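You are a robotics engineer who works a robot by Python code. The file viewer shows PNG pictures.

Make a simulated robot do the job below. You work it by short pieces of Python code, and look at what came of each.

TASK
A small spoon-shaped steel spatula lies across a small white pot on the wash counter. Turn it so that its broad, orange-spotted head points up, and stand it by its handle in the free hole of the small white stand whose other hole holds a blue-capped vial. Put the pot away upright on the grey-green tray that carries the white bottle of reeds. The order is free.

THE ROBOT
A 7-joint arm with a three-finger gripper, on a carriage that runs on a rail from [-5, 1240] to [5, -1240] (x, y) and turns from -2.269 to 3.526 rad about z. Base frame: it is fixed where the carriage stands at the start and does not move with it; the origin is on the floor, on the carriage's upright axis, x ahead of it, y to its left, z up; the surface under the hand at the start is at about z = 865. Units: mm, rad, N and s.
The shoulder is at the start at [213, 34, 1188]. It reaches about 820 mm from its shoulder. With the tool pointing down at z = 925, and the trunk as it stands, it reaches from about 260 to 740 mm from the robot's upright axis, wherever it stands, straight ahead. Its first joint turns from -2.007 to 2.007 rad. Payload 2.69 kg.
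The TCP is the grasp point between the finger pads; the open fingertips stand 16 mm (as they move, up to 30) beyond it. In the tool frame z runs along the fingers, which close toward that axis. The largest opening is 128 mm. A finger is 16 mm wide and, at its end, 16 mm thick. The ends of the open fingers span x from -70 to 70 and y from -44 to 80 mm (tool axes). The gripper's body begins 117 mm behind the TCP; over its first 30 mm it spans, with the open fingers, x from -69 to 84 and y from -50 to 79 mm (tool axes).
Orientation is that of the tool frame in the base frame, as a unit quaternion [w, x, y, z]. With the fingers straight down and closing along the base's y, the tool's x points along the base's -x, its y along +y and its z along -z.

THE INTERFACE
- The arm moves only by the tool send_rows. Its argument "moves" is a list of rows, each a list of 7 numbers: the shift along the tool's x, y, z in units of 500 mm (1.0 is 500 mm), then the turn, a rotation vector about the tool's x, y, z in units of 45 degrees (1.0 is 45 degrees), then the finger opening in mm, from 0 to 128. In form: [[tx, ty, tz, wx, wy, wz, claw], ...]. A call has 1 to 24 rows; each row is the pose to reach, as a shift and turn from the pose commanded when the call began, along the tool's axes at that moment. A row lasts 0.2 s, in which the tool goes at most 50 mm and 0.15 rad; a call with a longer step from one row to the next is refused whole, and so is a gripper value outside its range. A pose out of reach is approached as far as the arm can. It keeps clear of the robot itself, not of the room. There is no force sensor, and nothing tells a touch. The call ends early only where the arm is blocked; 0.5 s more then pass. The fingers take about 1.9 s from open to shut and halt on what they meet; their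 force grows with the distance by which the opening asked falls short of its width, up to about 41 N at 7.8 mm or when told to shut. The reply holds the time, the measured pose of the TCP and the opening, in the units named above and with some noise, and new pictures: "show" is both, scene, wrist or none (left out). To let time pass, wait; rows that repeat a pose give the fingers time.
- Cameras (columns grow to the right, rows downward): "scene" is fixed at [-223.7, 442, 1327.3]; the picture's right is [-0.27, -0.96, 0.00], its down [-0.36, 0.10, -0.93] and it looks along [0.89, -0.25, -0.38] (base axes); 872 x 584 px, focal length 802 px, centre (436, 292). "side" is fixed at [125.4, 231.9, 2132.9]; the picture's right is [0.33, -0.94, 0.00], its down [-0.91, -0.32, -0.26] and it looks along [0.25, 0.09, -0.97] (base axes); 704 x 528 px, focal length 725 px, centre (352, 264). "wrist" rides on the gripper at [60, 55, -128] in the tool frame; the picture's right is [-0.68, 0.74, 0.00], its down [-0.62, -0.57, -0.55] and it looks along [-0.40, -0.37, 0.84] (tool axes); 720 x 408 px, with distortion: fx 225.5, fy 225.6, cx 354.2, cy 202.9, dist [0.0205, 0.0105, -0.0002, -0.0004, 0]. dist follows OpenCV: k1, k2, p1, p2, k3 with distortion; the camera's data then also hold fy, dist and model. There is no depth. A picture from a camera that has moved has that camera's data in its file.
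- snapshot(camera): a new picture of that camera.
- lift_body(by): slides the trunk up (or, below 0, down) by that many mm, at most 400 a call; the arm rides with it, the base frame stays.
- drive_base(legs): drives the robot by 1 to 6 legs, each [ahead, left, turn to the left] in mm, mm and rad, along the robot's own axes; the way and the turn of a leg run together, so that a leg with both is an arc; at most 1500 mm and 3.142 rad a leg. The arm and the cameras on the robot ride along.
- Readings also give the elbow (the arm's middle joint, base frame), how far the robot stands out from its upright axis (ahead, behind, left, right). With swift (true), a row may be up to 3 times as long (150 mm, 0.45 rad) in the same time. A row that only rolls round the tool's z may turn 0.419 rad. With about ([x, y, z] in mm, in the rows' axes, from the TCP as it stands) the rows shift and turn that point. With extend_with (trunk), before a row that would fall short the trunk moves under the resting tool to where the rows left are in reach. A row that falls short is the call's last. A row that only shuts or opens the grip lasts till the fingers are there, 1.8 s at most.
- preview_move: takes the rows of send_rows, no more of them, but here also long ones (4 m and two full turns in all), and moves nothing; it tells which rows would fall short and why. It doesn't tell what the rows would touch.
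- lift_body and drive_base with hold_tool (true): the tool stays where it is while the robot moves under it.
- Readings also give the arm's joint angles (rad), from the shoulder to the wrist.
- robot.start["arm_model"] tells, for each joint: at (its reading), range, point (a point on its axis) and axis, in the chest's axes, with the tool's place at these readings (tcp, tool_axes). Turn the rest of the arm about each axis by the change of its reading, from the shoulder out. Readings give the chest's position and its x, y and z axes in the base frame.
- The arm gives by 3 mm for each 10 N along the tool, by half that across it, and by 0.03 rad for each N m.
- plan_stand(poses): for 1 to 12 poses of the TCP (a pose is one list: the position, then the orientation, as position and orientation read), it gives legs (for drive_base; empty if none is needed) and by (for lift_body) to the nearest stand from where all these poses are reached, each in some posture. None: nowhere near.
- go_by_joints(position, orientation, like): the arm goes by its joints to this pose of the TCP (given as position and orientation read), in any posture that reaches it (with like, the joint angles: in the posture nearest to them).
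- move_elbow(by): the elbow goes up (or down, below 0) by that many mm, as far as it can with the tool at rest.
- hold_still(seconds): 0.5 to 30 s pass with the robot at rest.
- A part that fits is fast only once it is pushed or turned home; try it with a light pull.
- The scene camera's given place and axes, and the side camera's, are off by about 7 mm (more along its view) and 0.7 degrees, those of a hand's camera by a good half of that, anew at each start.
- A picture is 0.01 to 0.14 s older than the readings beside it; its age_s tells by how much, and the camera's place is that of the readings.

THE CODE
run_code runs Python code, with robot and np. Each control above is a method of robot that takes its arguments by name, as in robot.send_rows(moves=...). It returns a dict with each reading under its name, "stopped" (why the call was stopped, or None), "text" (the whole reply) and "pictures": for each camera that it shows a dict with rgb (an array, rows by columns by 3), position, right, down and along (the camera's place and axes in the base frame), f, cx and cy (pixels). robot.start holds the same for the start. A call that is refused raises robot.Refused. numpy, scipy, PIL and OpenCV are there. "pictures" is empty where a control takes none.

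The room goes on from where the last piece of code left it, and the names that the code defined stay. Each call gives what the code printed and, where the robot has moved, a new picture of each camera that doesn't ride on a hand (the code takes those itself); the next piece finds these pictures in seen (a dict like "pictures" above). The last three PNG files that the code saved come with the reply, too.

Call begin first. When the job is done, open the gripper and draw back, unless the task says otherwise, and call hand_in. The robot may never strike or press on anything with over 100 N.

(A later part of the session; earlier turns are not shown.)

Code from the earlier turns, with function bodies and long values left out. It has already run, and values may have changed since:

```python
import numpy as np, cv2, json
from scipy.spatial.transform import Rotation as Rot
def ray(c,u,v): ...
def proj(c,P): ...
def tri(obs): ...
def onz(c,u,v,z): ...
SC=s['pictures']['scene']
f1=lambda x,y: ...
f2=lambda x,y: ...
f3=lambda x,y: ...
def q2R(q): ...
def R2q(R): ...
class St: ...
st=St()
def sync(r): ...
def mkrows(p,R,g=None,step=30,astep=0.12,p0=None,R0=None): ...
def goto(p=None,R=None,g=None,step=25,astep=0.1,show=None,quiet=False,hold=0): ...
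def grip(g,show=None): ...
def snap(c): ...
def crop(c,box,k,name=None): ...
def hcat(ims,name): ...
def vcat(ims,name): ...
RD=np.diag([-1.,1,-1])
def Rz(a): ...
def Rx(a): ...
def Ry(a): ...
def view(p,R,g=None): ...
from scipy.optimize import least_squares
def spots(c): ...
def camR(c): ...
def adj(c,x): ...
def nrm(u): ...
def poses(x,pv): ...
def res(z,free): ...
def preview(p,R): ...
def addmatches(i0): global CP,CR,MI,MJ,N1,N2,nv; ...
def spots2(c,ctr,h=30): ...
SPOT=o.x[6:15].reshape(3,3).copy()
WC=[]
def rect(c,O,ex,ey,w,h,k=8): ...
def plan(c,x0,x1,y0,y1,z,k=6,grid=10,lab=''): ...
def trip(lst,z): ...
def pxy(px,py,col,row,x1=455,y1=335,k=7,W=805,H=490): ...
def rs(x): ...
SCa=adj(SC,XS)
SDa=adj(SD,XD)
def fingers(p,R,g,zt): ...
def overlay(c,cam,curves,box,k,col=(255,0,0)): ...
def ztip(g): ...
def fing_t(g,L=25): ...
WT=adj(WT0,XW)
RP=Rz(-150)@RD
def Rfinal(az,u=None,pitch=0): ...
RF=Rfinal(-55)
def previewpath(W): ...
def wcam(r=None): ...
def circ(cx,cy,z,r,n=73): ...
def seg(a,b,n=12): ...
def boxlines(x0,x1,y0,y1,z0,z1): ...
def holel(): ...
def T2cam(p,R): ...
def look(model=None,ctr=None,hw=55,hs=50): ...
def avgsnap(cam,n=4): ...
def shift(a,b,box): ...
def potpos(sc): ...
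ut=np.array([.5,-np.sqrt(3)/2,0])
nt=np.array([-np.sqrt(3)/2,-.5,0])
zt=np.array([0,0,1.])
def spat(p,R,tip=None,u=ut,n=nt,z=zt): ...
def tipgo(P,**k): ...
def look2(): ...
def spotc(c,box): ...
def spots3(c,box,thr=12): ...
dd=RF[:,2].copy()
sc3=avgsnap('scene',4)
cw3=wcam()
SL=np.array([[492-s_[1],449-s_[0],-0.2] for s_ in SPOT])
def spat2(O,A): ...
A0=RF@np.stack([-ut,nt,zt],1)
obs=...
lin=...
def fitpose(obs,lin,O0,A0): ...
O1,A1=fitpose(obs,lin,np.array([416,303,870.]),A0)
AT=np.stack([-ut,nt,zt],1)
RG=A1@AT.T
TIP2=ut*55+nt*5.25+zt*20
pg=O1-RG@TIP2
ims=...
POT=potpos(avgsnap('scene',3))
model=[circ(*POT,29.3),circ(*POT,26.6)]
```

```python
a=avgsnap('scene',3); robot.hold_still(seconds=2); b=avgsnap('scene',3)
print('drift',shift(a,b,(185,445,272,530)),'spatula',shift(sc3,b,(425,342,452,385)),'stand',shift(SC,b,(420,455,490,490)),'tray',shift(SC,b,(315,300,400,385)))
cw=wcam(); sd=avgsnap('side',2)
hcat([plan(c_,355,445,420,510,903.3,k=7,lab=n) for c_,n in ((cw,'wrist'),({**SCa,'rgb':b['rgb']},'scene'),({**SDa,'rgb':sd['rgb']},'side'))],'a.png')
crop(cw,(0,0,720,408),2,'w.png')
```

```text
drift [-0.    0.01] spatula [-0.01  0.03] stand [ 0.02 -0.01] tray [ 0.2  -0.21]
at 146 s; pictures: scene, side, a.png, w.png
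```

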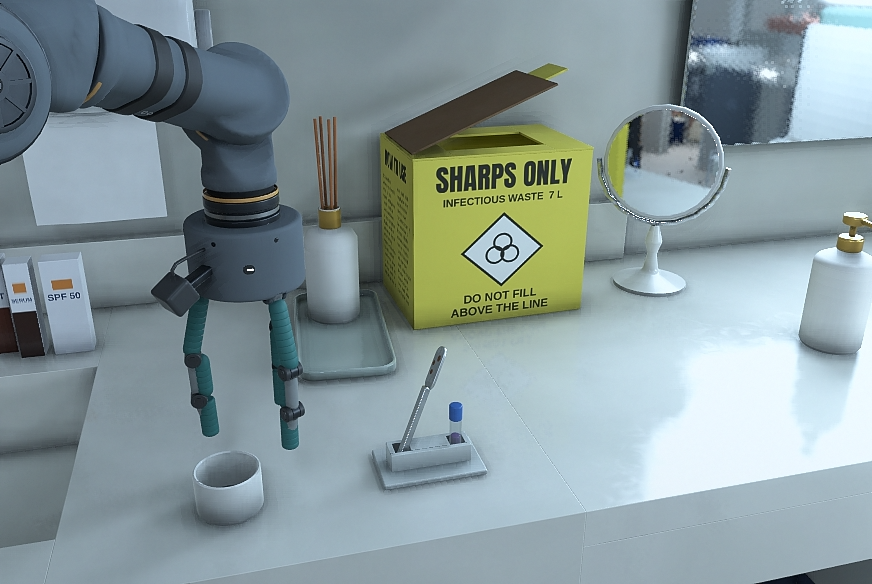

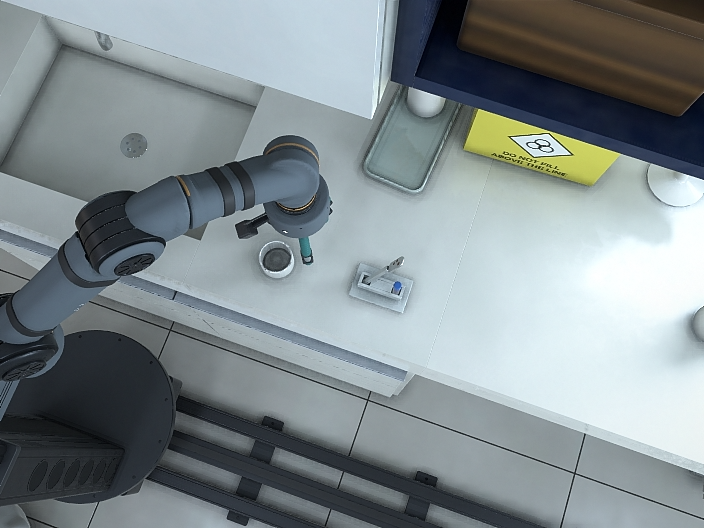

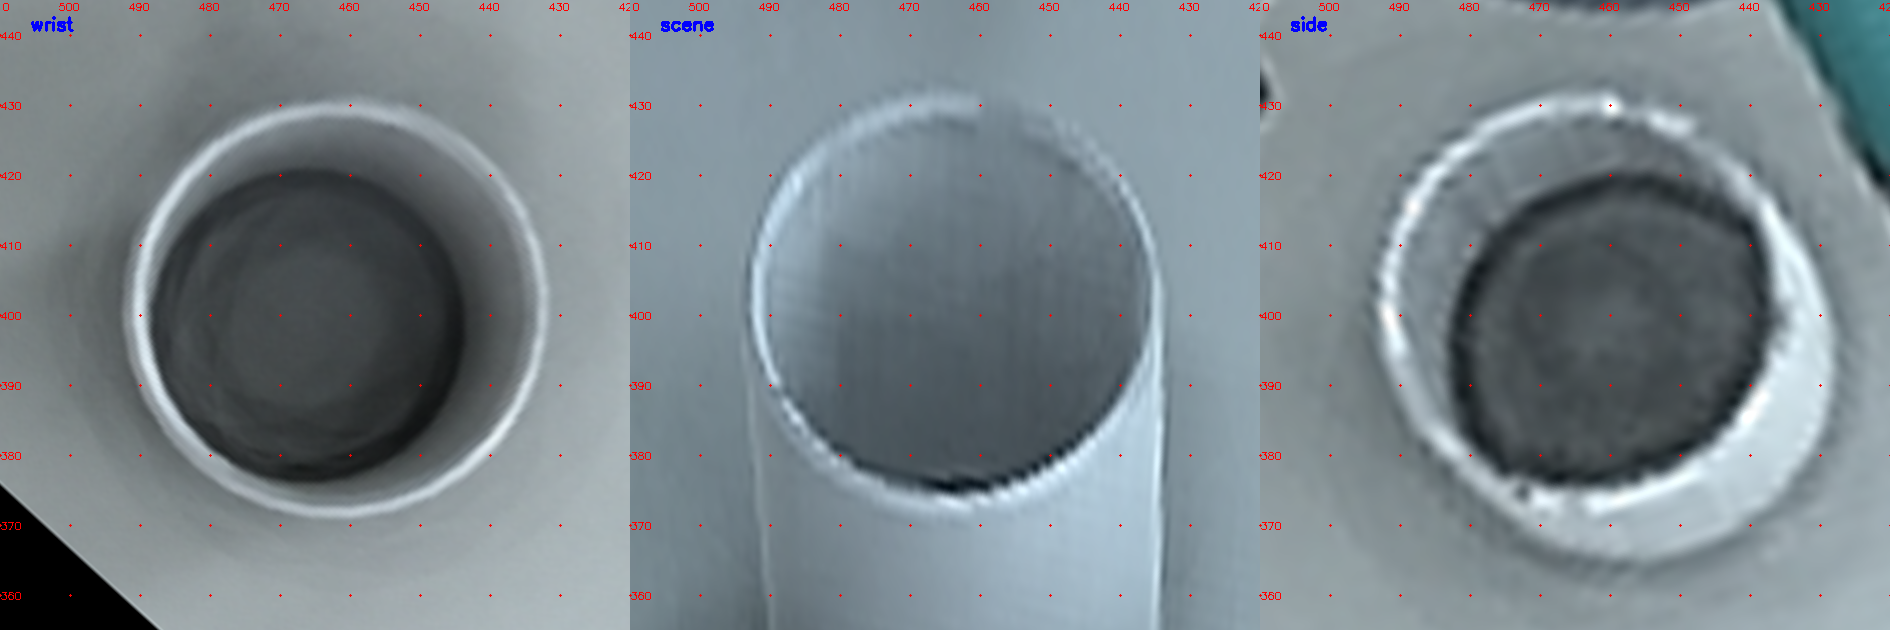

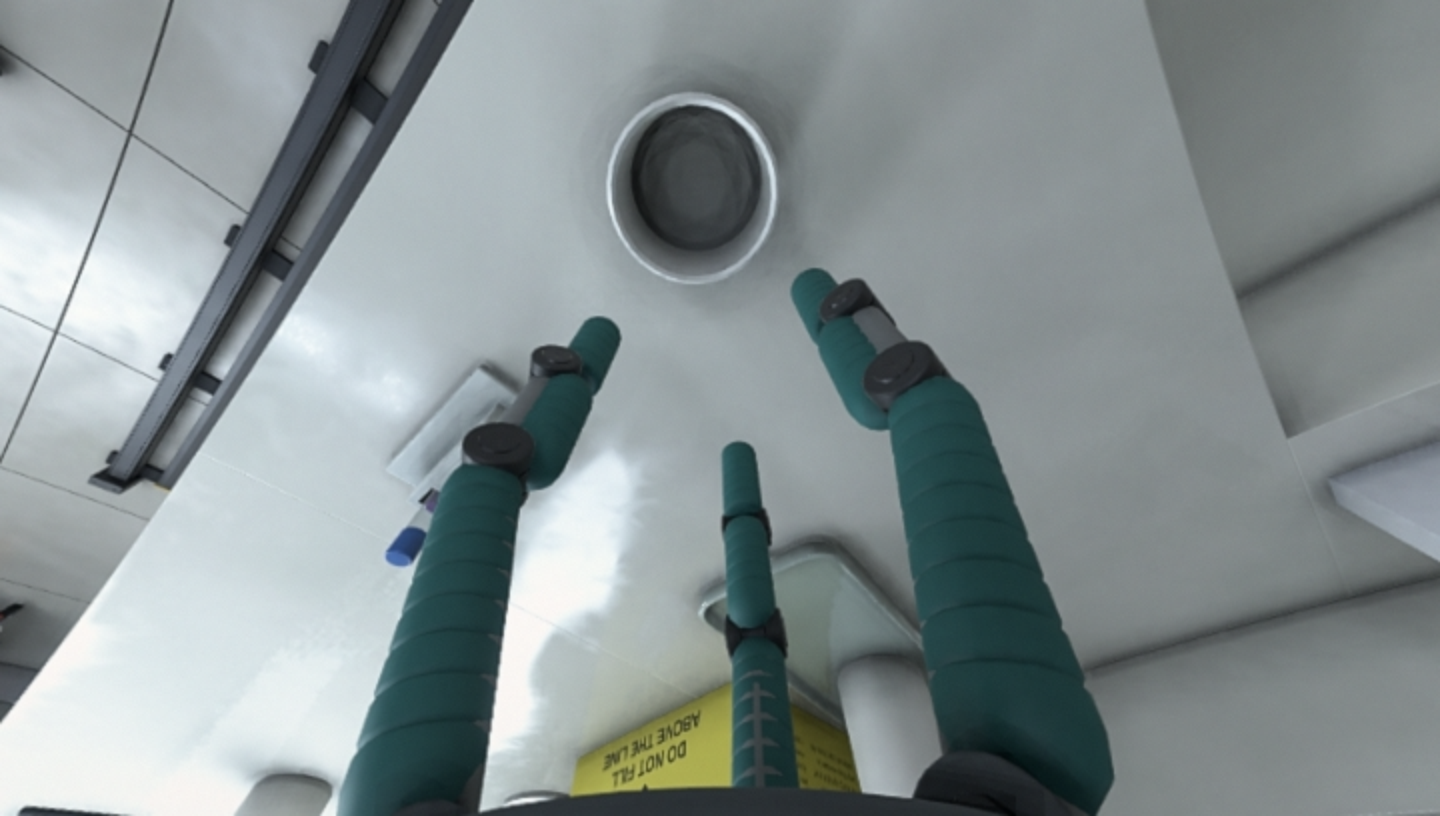

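```python
POT=np.array([401.7,463.4,903.3]); scP=b
model=[circ(*POT,29.5),circ(*POT,26.8)]
goto([450,431,960],RD,step=10)
goto([POT[0],POT[1],960],RD,step=15)
goto([POT[0],POT[1],942],RD,step=8,hold=1)
L=look(model,hw=70,hs=60)
print(shift(scP,L[1],(190,490,268,528)))
```

```text
t 146.5 pos [449.4, 429.3, 959.3] err [-0.6 -1.7 -0.7] mrad [-0. -2.  2.] w 77.5 q [1.147, -0.379, 0.768, 1.089, -0.445, 1.529, -1.22]
t 147.8 pos [400.7, 462.7, 959.0] err [-1.  -0.7 -1. ] mrad [ 0. -4.  2.] w 77.5 q [1.264, -0.511, 0.562, 1.475, -0.36, 1.299, -1.121]
t 148.8 pos [402.7, 463.8, 941.1] err [ 1.   0.4 -0.9] mrad [ 2. -2.  2.] w 77.5 q [1.267, -0.517, 0.593, 1.504, -0.337, 1.23, -1.094]
tool by cam [402.   463.81 940.67] by reading [402.7 463.8 941.1] tilt mrad [1.34 2.07] [2. 2.]
[-0.01  0.15]
at 149 s; pictures: scene, side, l.png
```

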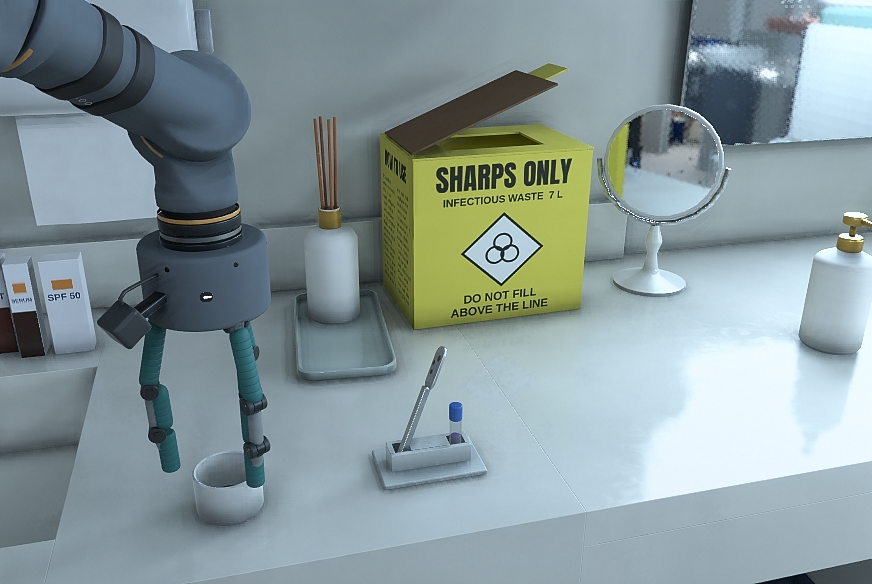

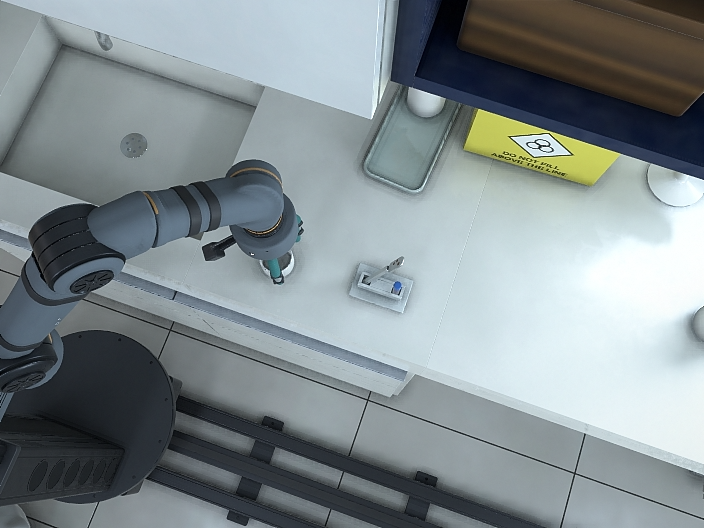

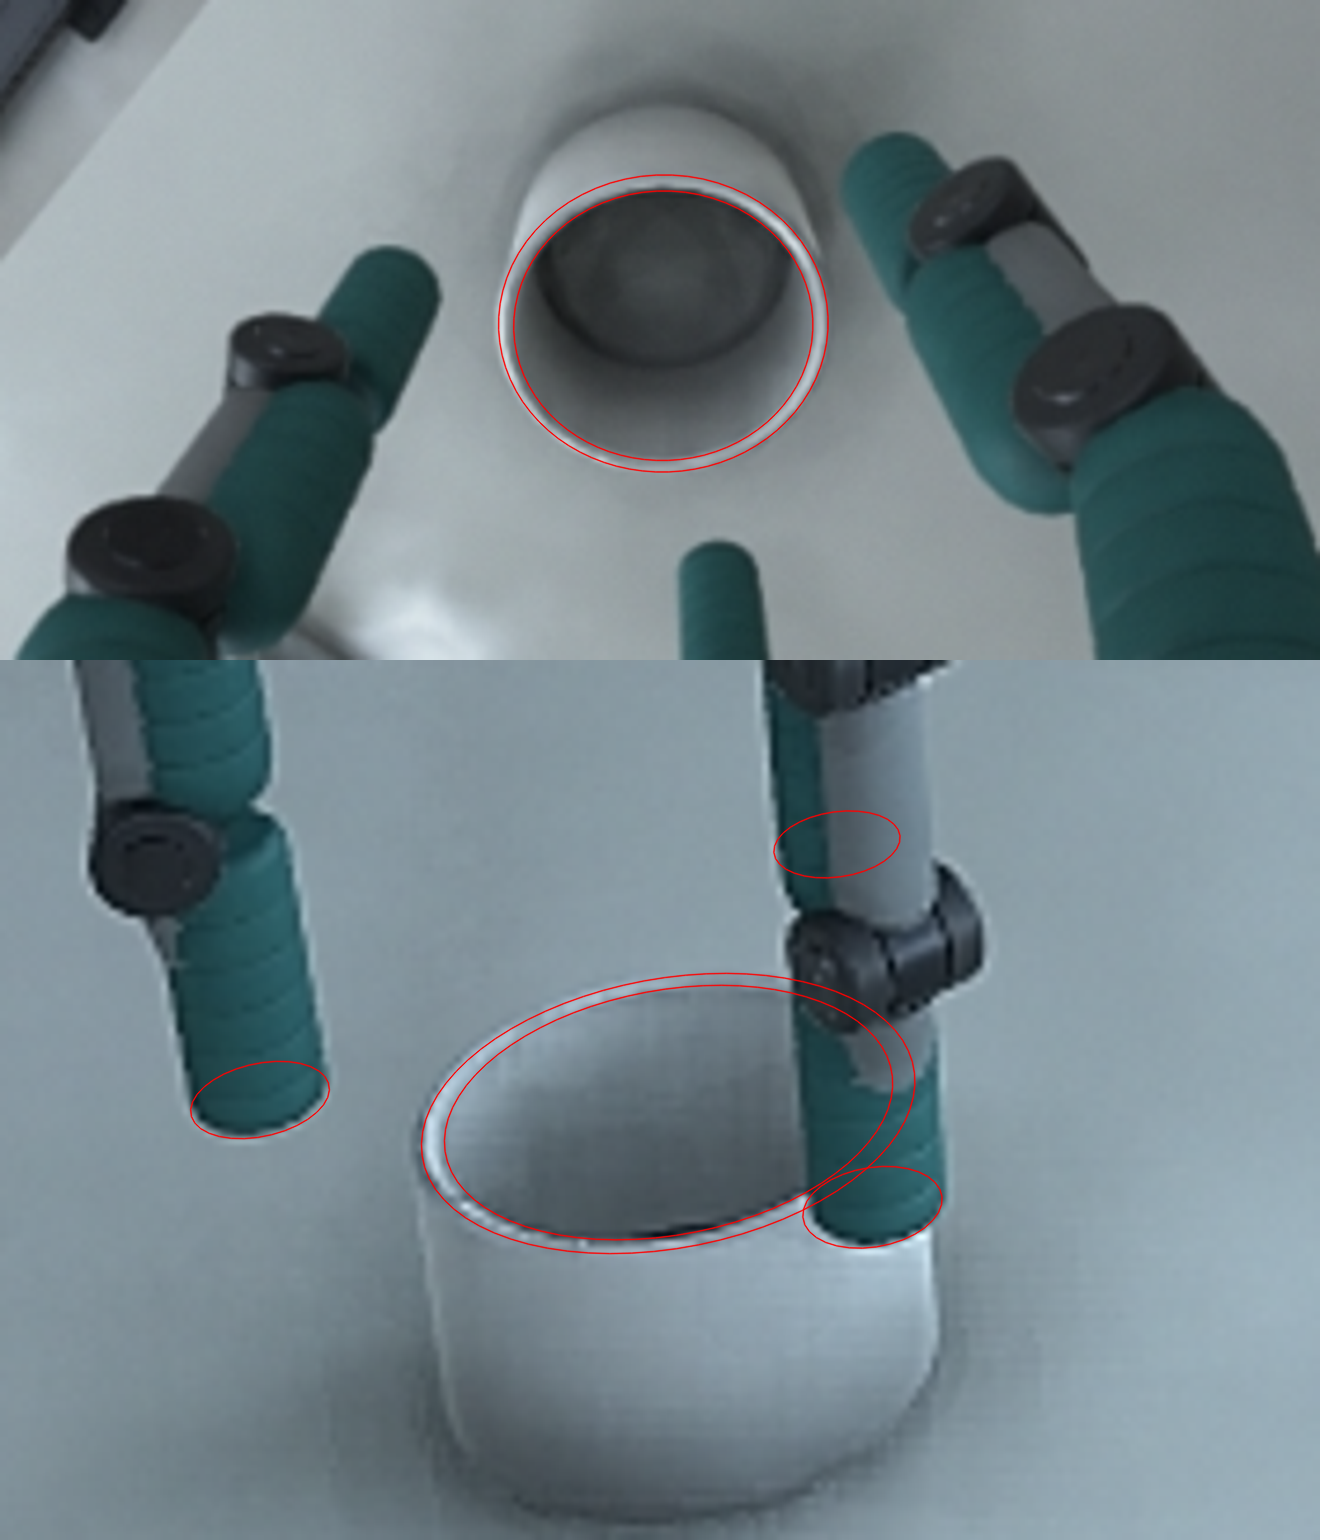

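```python
goto([POT[0],POT[1],912],RD,step=6,hold=1)
sh=shift(scP,snap('scene'),(200,500,245,528)); print(sh)
assert abs(sh).max()<2
goto(g=63,hold=1)
goto(g=55,hold=3)
PH=avgsnap('wrist',2)
goto([POT[0],POT[1],940],RD,step=5,hold=1)
L=look([c_+[0,0,28] for c_ in model],hw=70,hs=60)
```

```text
t 150.4 pos [402.4, 462.7, 910.6] err [ 0.7 -0.7 -1.4] mrad [ 4. -2.  2.] w 77.5 q [1.276, -0.529, 0.639, 1.553, -0.298, 1.114, -1.054]
[-10.5   -0.05]
Traceback (most recent call last):
  File "code41", line 4, in <module>
    assert abs(sh).max()<2
           ^^^^^^^^^^^^^^^
AssertionError
at 150 s; pictures: scene, side
```

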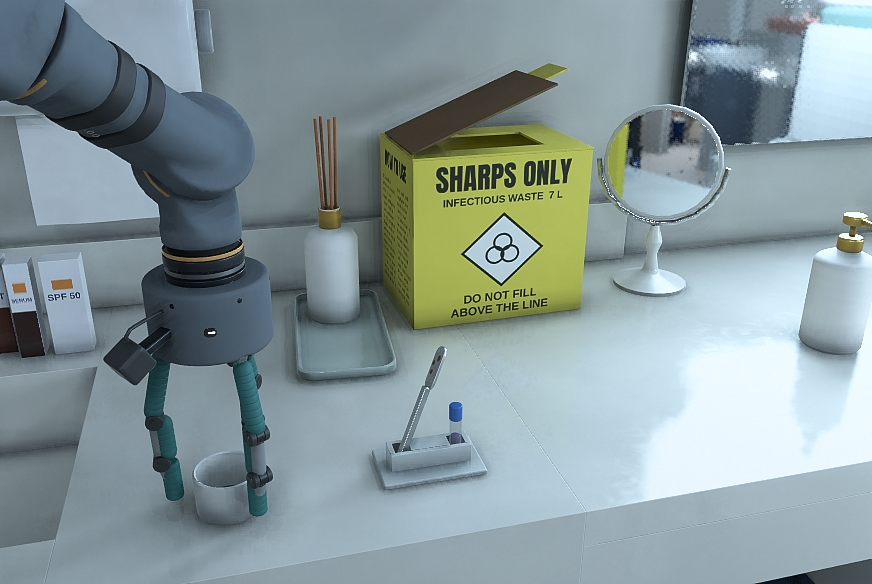

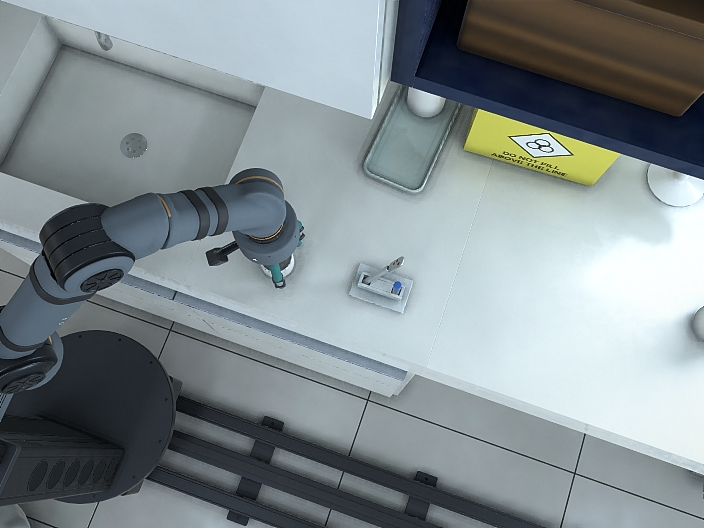

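```python
L=look(model,hw=70,hs=60)
```

```text
tool by cam [402.01 463.82 912.01] by reading [402.4 462.7 910.6] tilt mrad [-0.48  1.07] [2. 4.]
at 150 s; pictures: l.png
```

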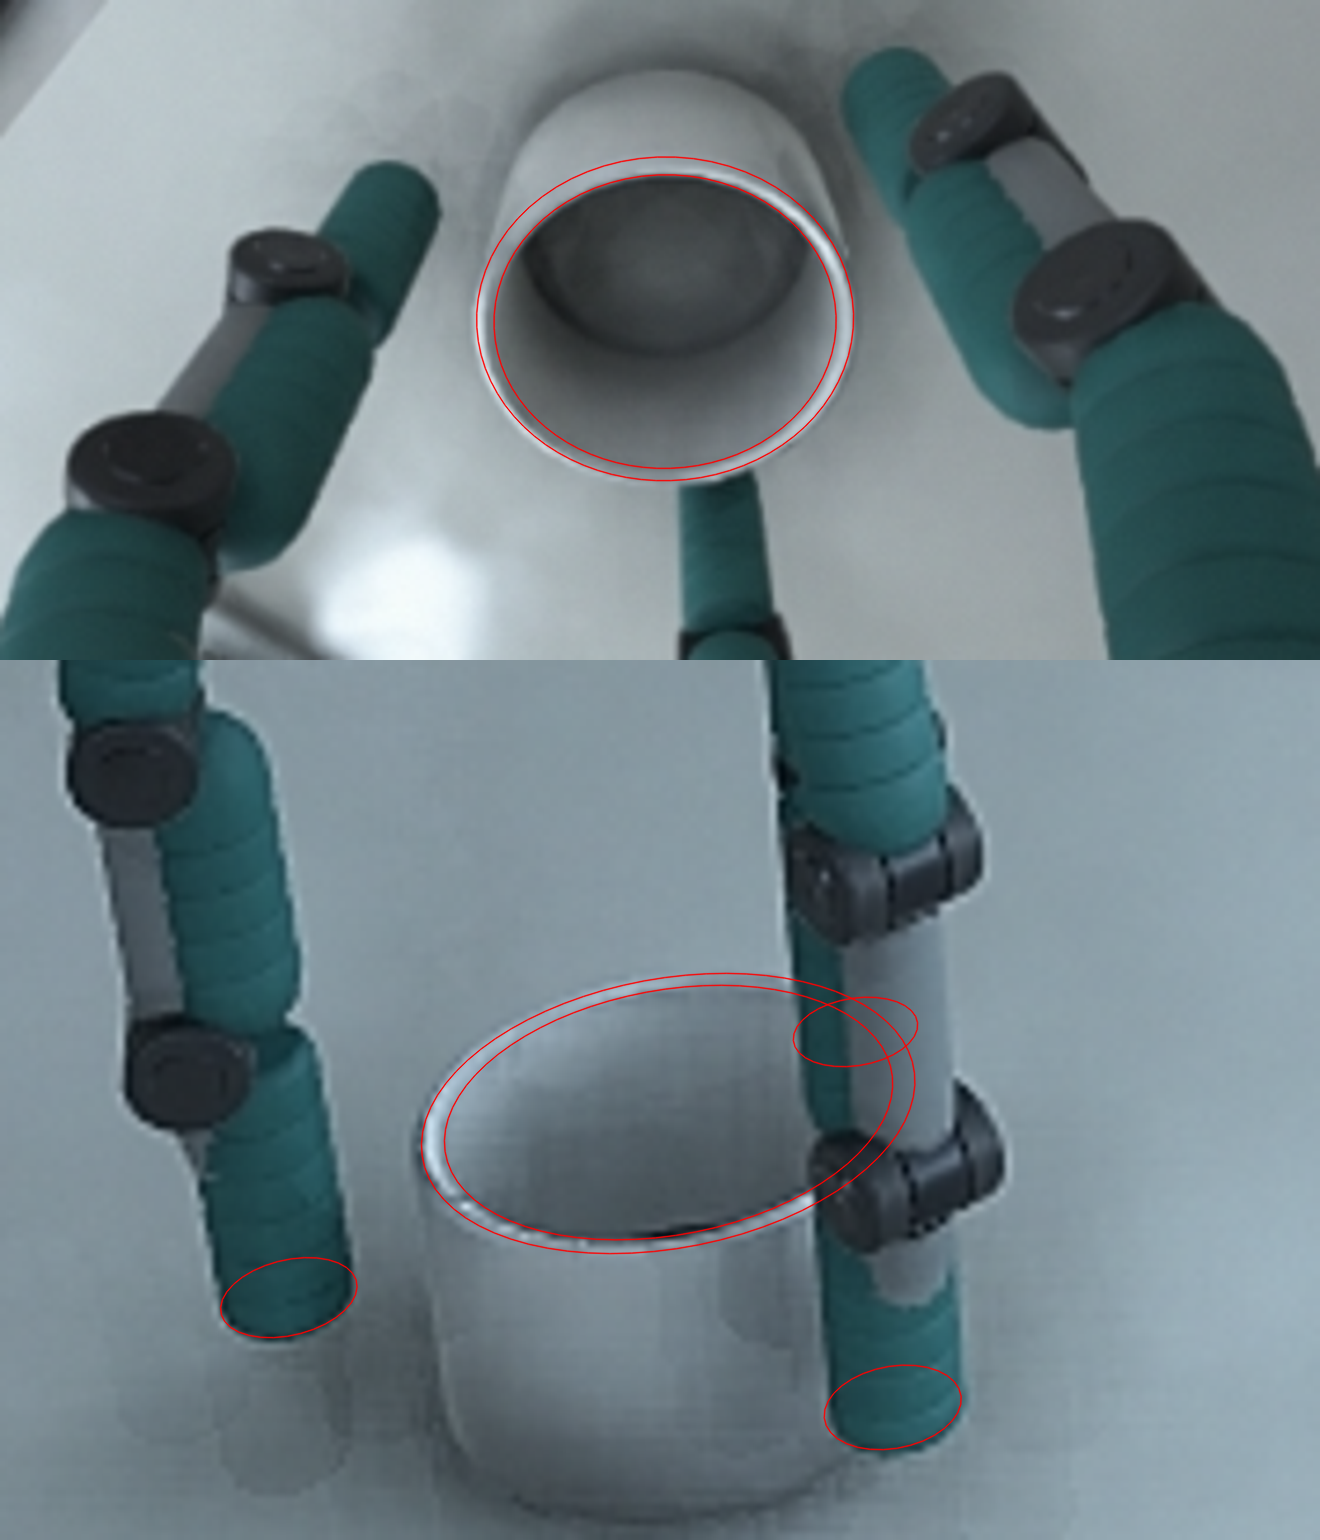

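```python
goto(g=64,hold=1)
goto(g=55,hold=3)
PH=avgsnap('wrist',2)
goto([POT[0],POT[1],942],RD,step=5,hold=1)
L=look([c_+[0,0,30] for c_ in model],hw=70,hs=60)
```

```text
t 151.2 pos [400.8, 462.5, 912.2] err [-0.9 -0.9  0.2] mrad [ 2. -2.  2.] w 63.5 q [1.276, -0.529, 0.637, 1.553, -0.3, 1.117, -1.056]
t 152.6 pos [402.4, 463.7, 911.7] err [ 0.7  0.3 -0.3] mrad [ 2. -2.  2.] w 58.2 q [1.276, -0.529, 0.639, 1.553, -0.3, 1.114, -1.054]
t 154.3 pos [401.9, 462.4, 942.8] err [ 0.2 -1.   0.8] mrad [ 2. -2.  2.] w 58.2 q [1.258, -0.504, 0.588, 1.508, -0.337, 1.229, -1.098]
tool by cam [401.52 463.17 942.97] by reading [401.9 462.4 942.8] tilt mrad [1.61 0.4 ] [2. 2.]
at 154 s; pictures: scene, side, l.png
```

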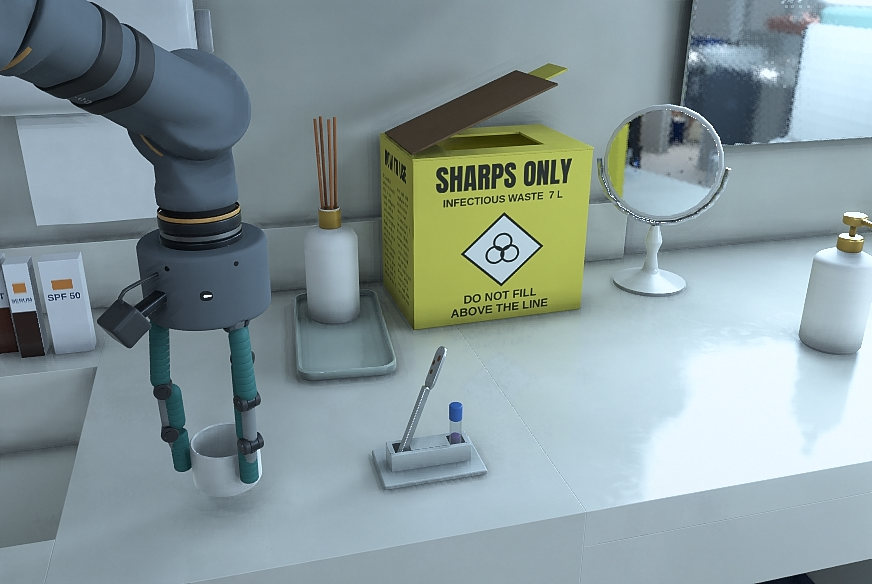

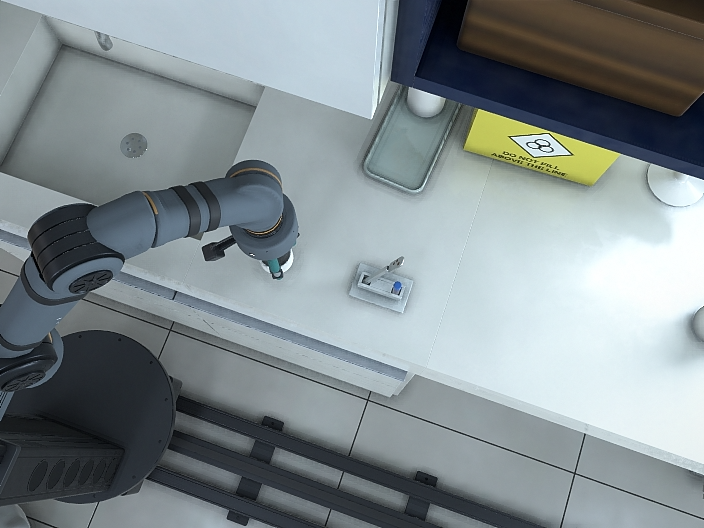

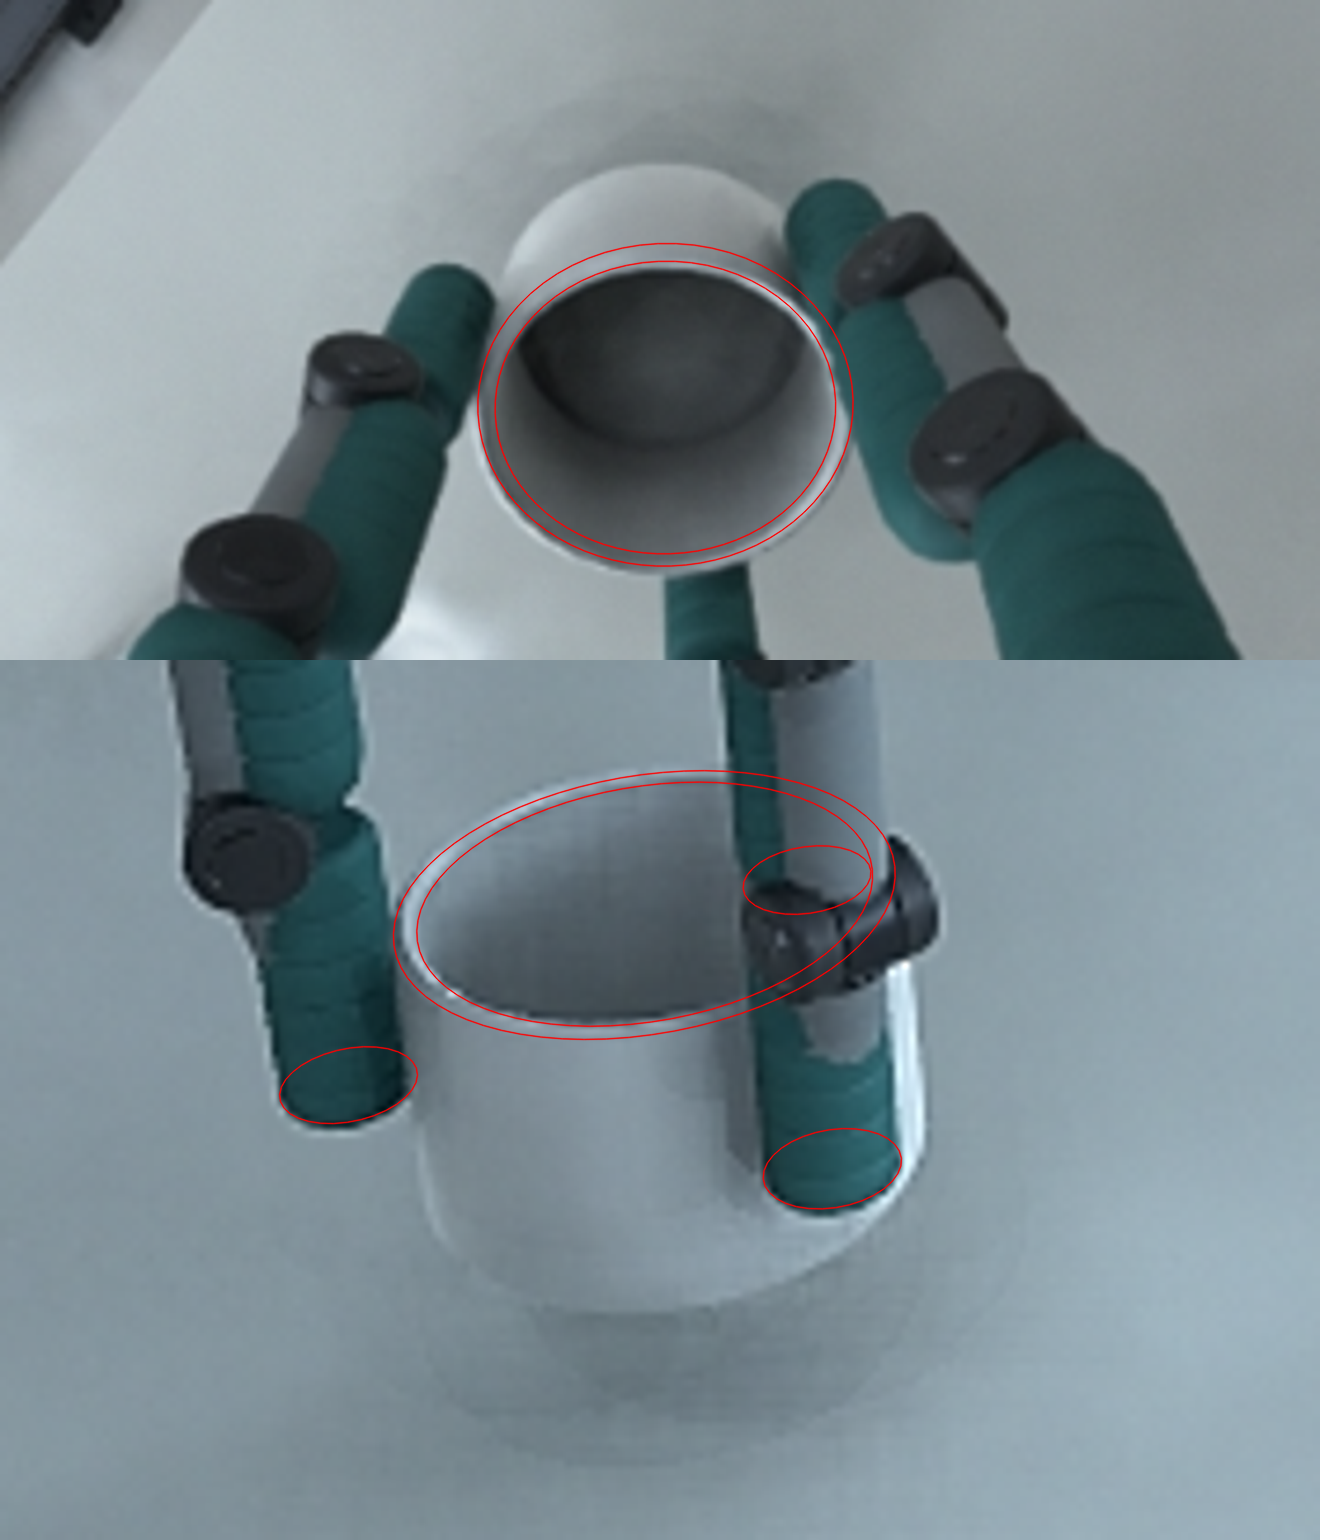

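```python
goto([440,460,970],RD,step=15)
print(robot.plan_stand(poses=[[680,315,913]+R2q(RD),[680,315,970]+R2q(RD)])['text'])
r=robot.drive_base(legs=[[0,-530,0]],hold_tool=True); print(r['text']); sync(r)
previewpath([([560,400,965],RD),([678,316,965],RD),([678,316,912],RD),([678,316,985],RD)])
```

```text
t 155.5 pos [439.5, 460.2, 969.7] err [-0.5  0.2 -0.3] mrad [ 4. -2.  2.] w 58.2 q [1.161, -0.431, 0.644, 1.283, -0.412, 1.442, -1.148]
legs: [[2.5, -452.3, 0.0], [0.0, 0.0, 0.524]]
by: 100.0
time: 166.5
position: [439.0, 455.7, 969.0]
orientation: [-0.003, -0.001, 1.0, 0.001]
gripper_width: 58.2
joint angles: [0.543, -1.171, 0.225, 1.995, -0.286, 1.08, 0.328]
elbow: [271.2, 334.9, 1361.2]
trunk travel left (down, up): [-707.0, 283.0]
robot x, y, heading: [-1.5, 359.5, -0.003]
stands out: [510.0, 218.0, 1093.0, 1808.0]
chest position: [-2.2, 357.1, 1089.7]
chest axes: [[1.0, -0.0023, 0.0], [0.0023, 1.0, -0.0001], [0.0, 0.0001, 1.0]]
every row is in reach
at 166 s; pictures: scene, side
```

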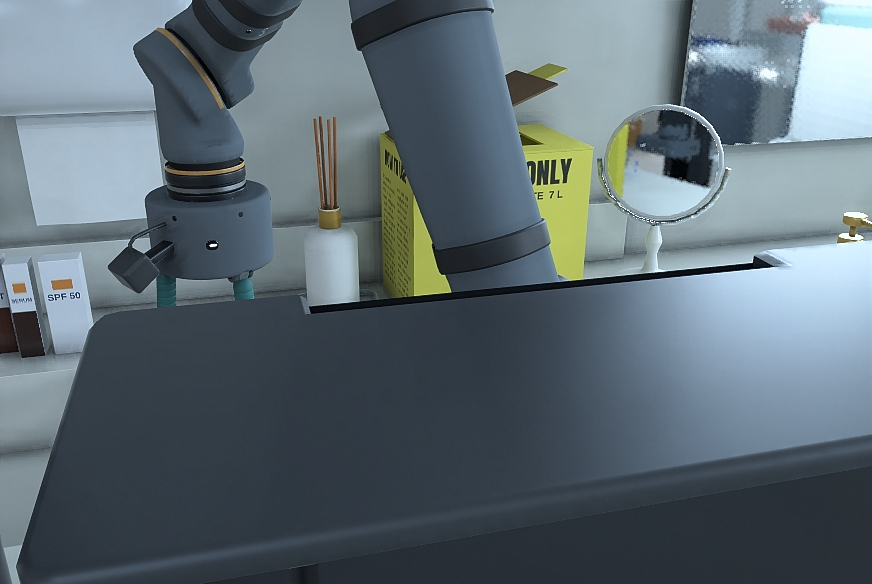

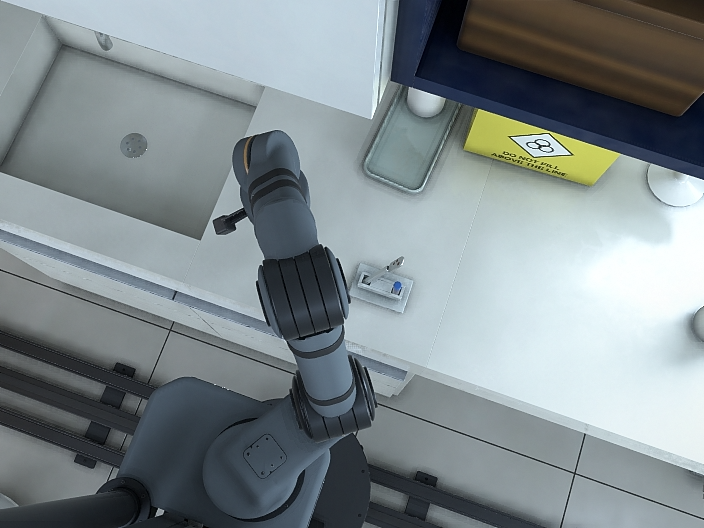

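```python
goto([570,410,965],RD,step=20)
cwA=wcam()
goto([678,316,955],RD,step=15,hold=1); print(st.last['elbow'])
cwB=wcam()
vcat([overlay(cwA,cwA,[circ(678,316,867,29.5)],(0,0,720,408),1.8),overlay(cwB,cwB,[circ(678,316,867,29.5)],(0,0,720,408),1.8)],'w.png')
```

```text
t 168.4 pos [568.9, 408.7, 964.6] err [-1.1 -1.3 -0.4] mrad [2. 4. 2.] w 58.2 q [0.487, -0.815, 0.513, 1.543, -0.353, 1.281, -0.035]
t 170.7 pos [678.6, 314.6, 953.5] err [ 0.6 -1.4 -1.5] mrad [ 2. -0. -0.] w 58.2 q [0.368, -0.401, 0.846, 0.955, -0.473, 1.597, -0.447]
[444.6, 306.7, 1256.9]
at 171 s; pictures: scene, side, w.png
```

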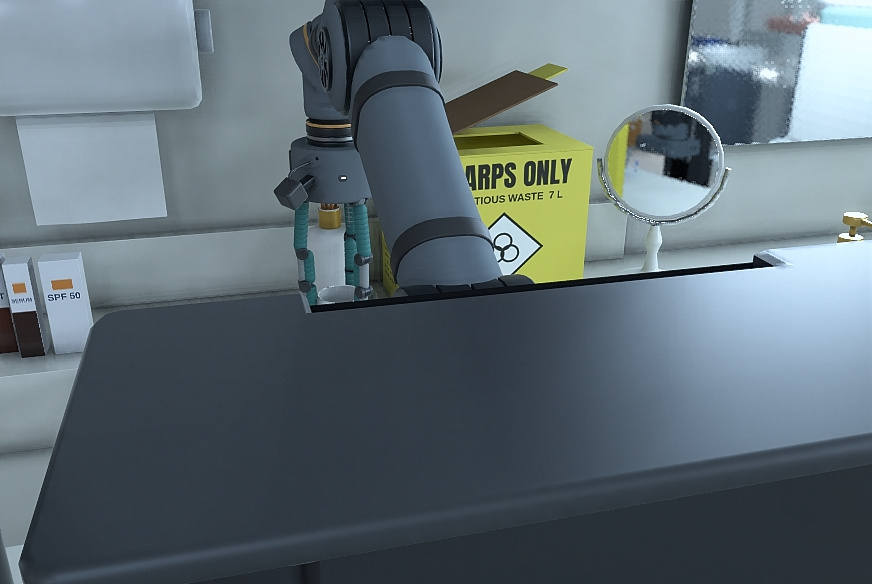

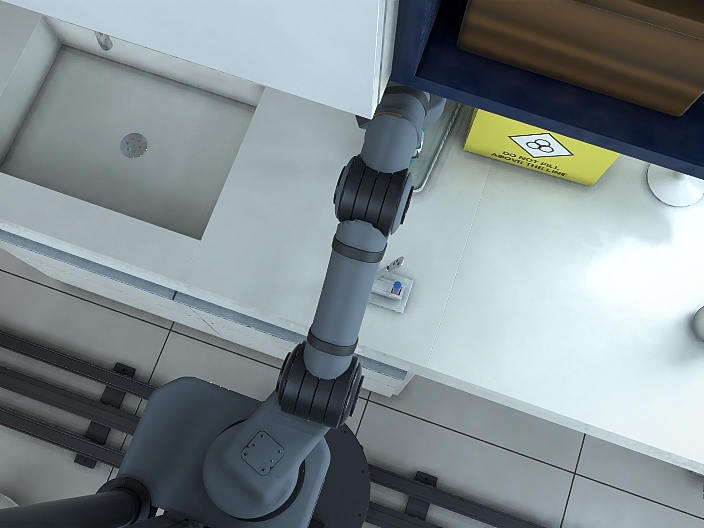

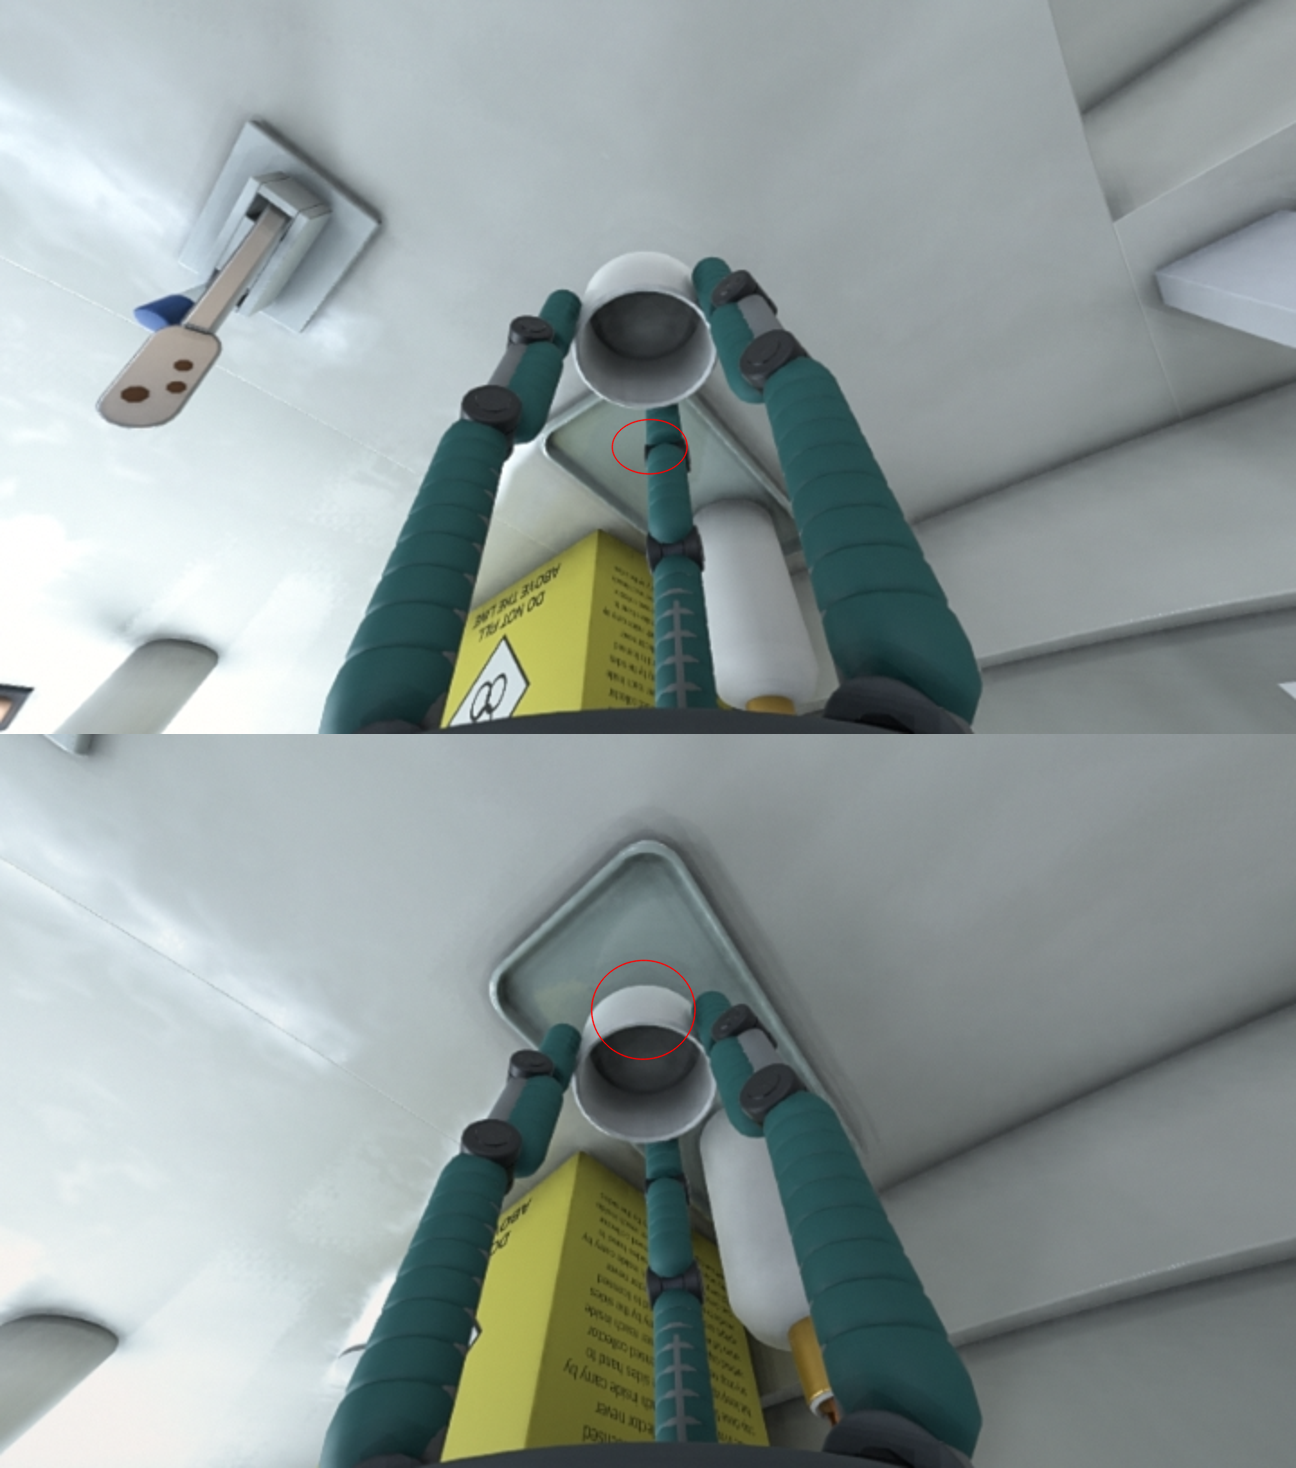

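```python
goto([678,316,923],RD,step=6,hold=2)
ref=avgsnap('scene',2); wref=avgsnap('wrist',2)
u=proj(SCa,st.p+st.R@WT['position'])[0].astype(int); bx=(u[0]-22,u[1]-35,u[0]+45,u[1]+22); print(bx)
tot=0; prevsc=ref
for z in (921,919,917.5,916,914.5,913,911.5):
    goto([678,316,z],RD,step=0.7,hold=2,quiet=True); sc=avgsnap('scene',2); wv=avgsnap('wrist',2)
    d=shift(prevsc,sc,bx); prevsc=sc; tot+=d[1]; ps=shift(wref,wv,(332,155,384,215))
    lag=(923-z)-tot/0.88
    print(z,st.last['position'],'body px',d,'lag mm',round(lag,2),'pot in wrist',ps)
    if lag>1.8 or ps[1]>0.35: break
crop(wv,(230,40,490,260),5,'w.png')
```

```text
t 172.5 pos [677.8, 317.7, 923.1] err [-0.2  1.7  0.1] mrad [ 0. -2.  0.] w 58.2 q [0.401, -0.445, 0.876, 1.031, -0.419, 1.457, -0.379]
(np.int64(271), np.int64(193), np.int64(338), np.int64(250))
921 [678.2, 316.4, 920.9] body px [0.51 1.38] lag mm 0.43 pot in wrist [0.   0.01]
919 [677.4, 316.3, 920.6] body px [0.15 2.42] lag mm -0.32 pot in wrist [-0.    0.02]
917.5 [677.6, 315.2, 917.7] body px [0.02 0.95] lag mm 0.1 pot in wrist [0.02 0.02]
916 [678.3, 316.0, 916.0] body px [0.15 0.88] lag mm 0.61 pot in wrist [0.05 0.04]
914.5 [678.3, 316.0, 915.6] body px [0.11 0.3 ] lag mm 1.76 pot in wrist [0.05 0.05]
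913 [678.2, 316.1, 915.5] body px [0.06 0.21] lag mm 3.02 pot in wrist [0.06 0.05]
at 179 s; pictures: scene, side, w.png
```

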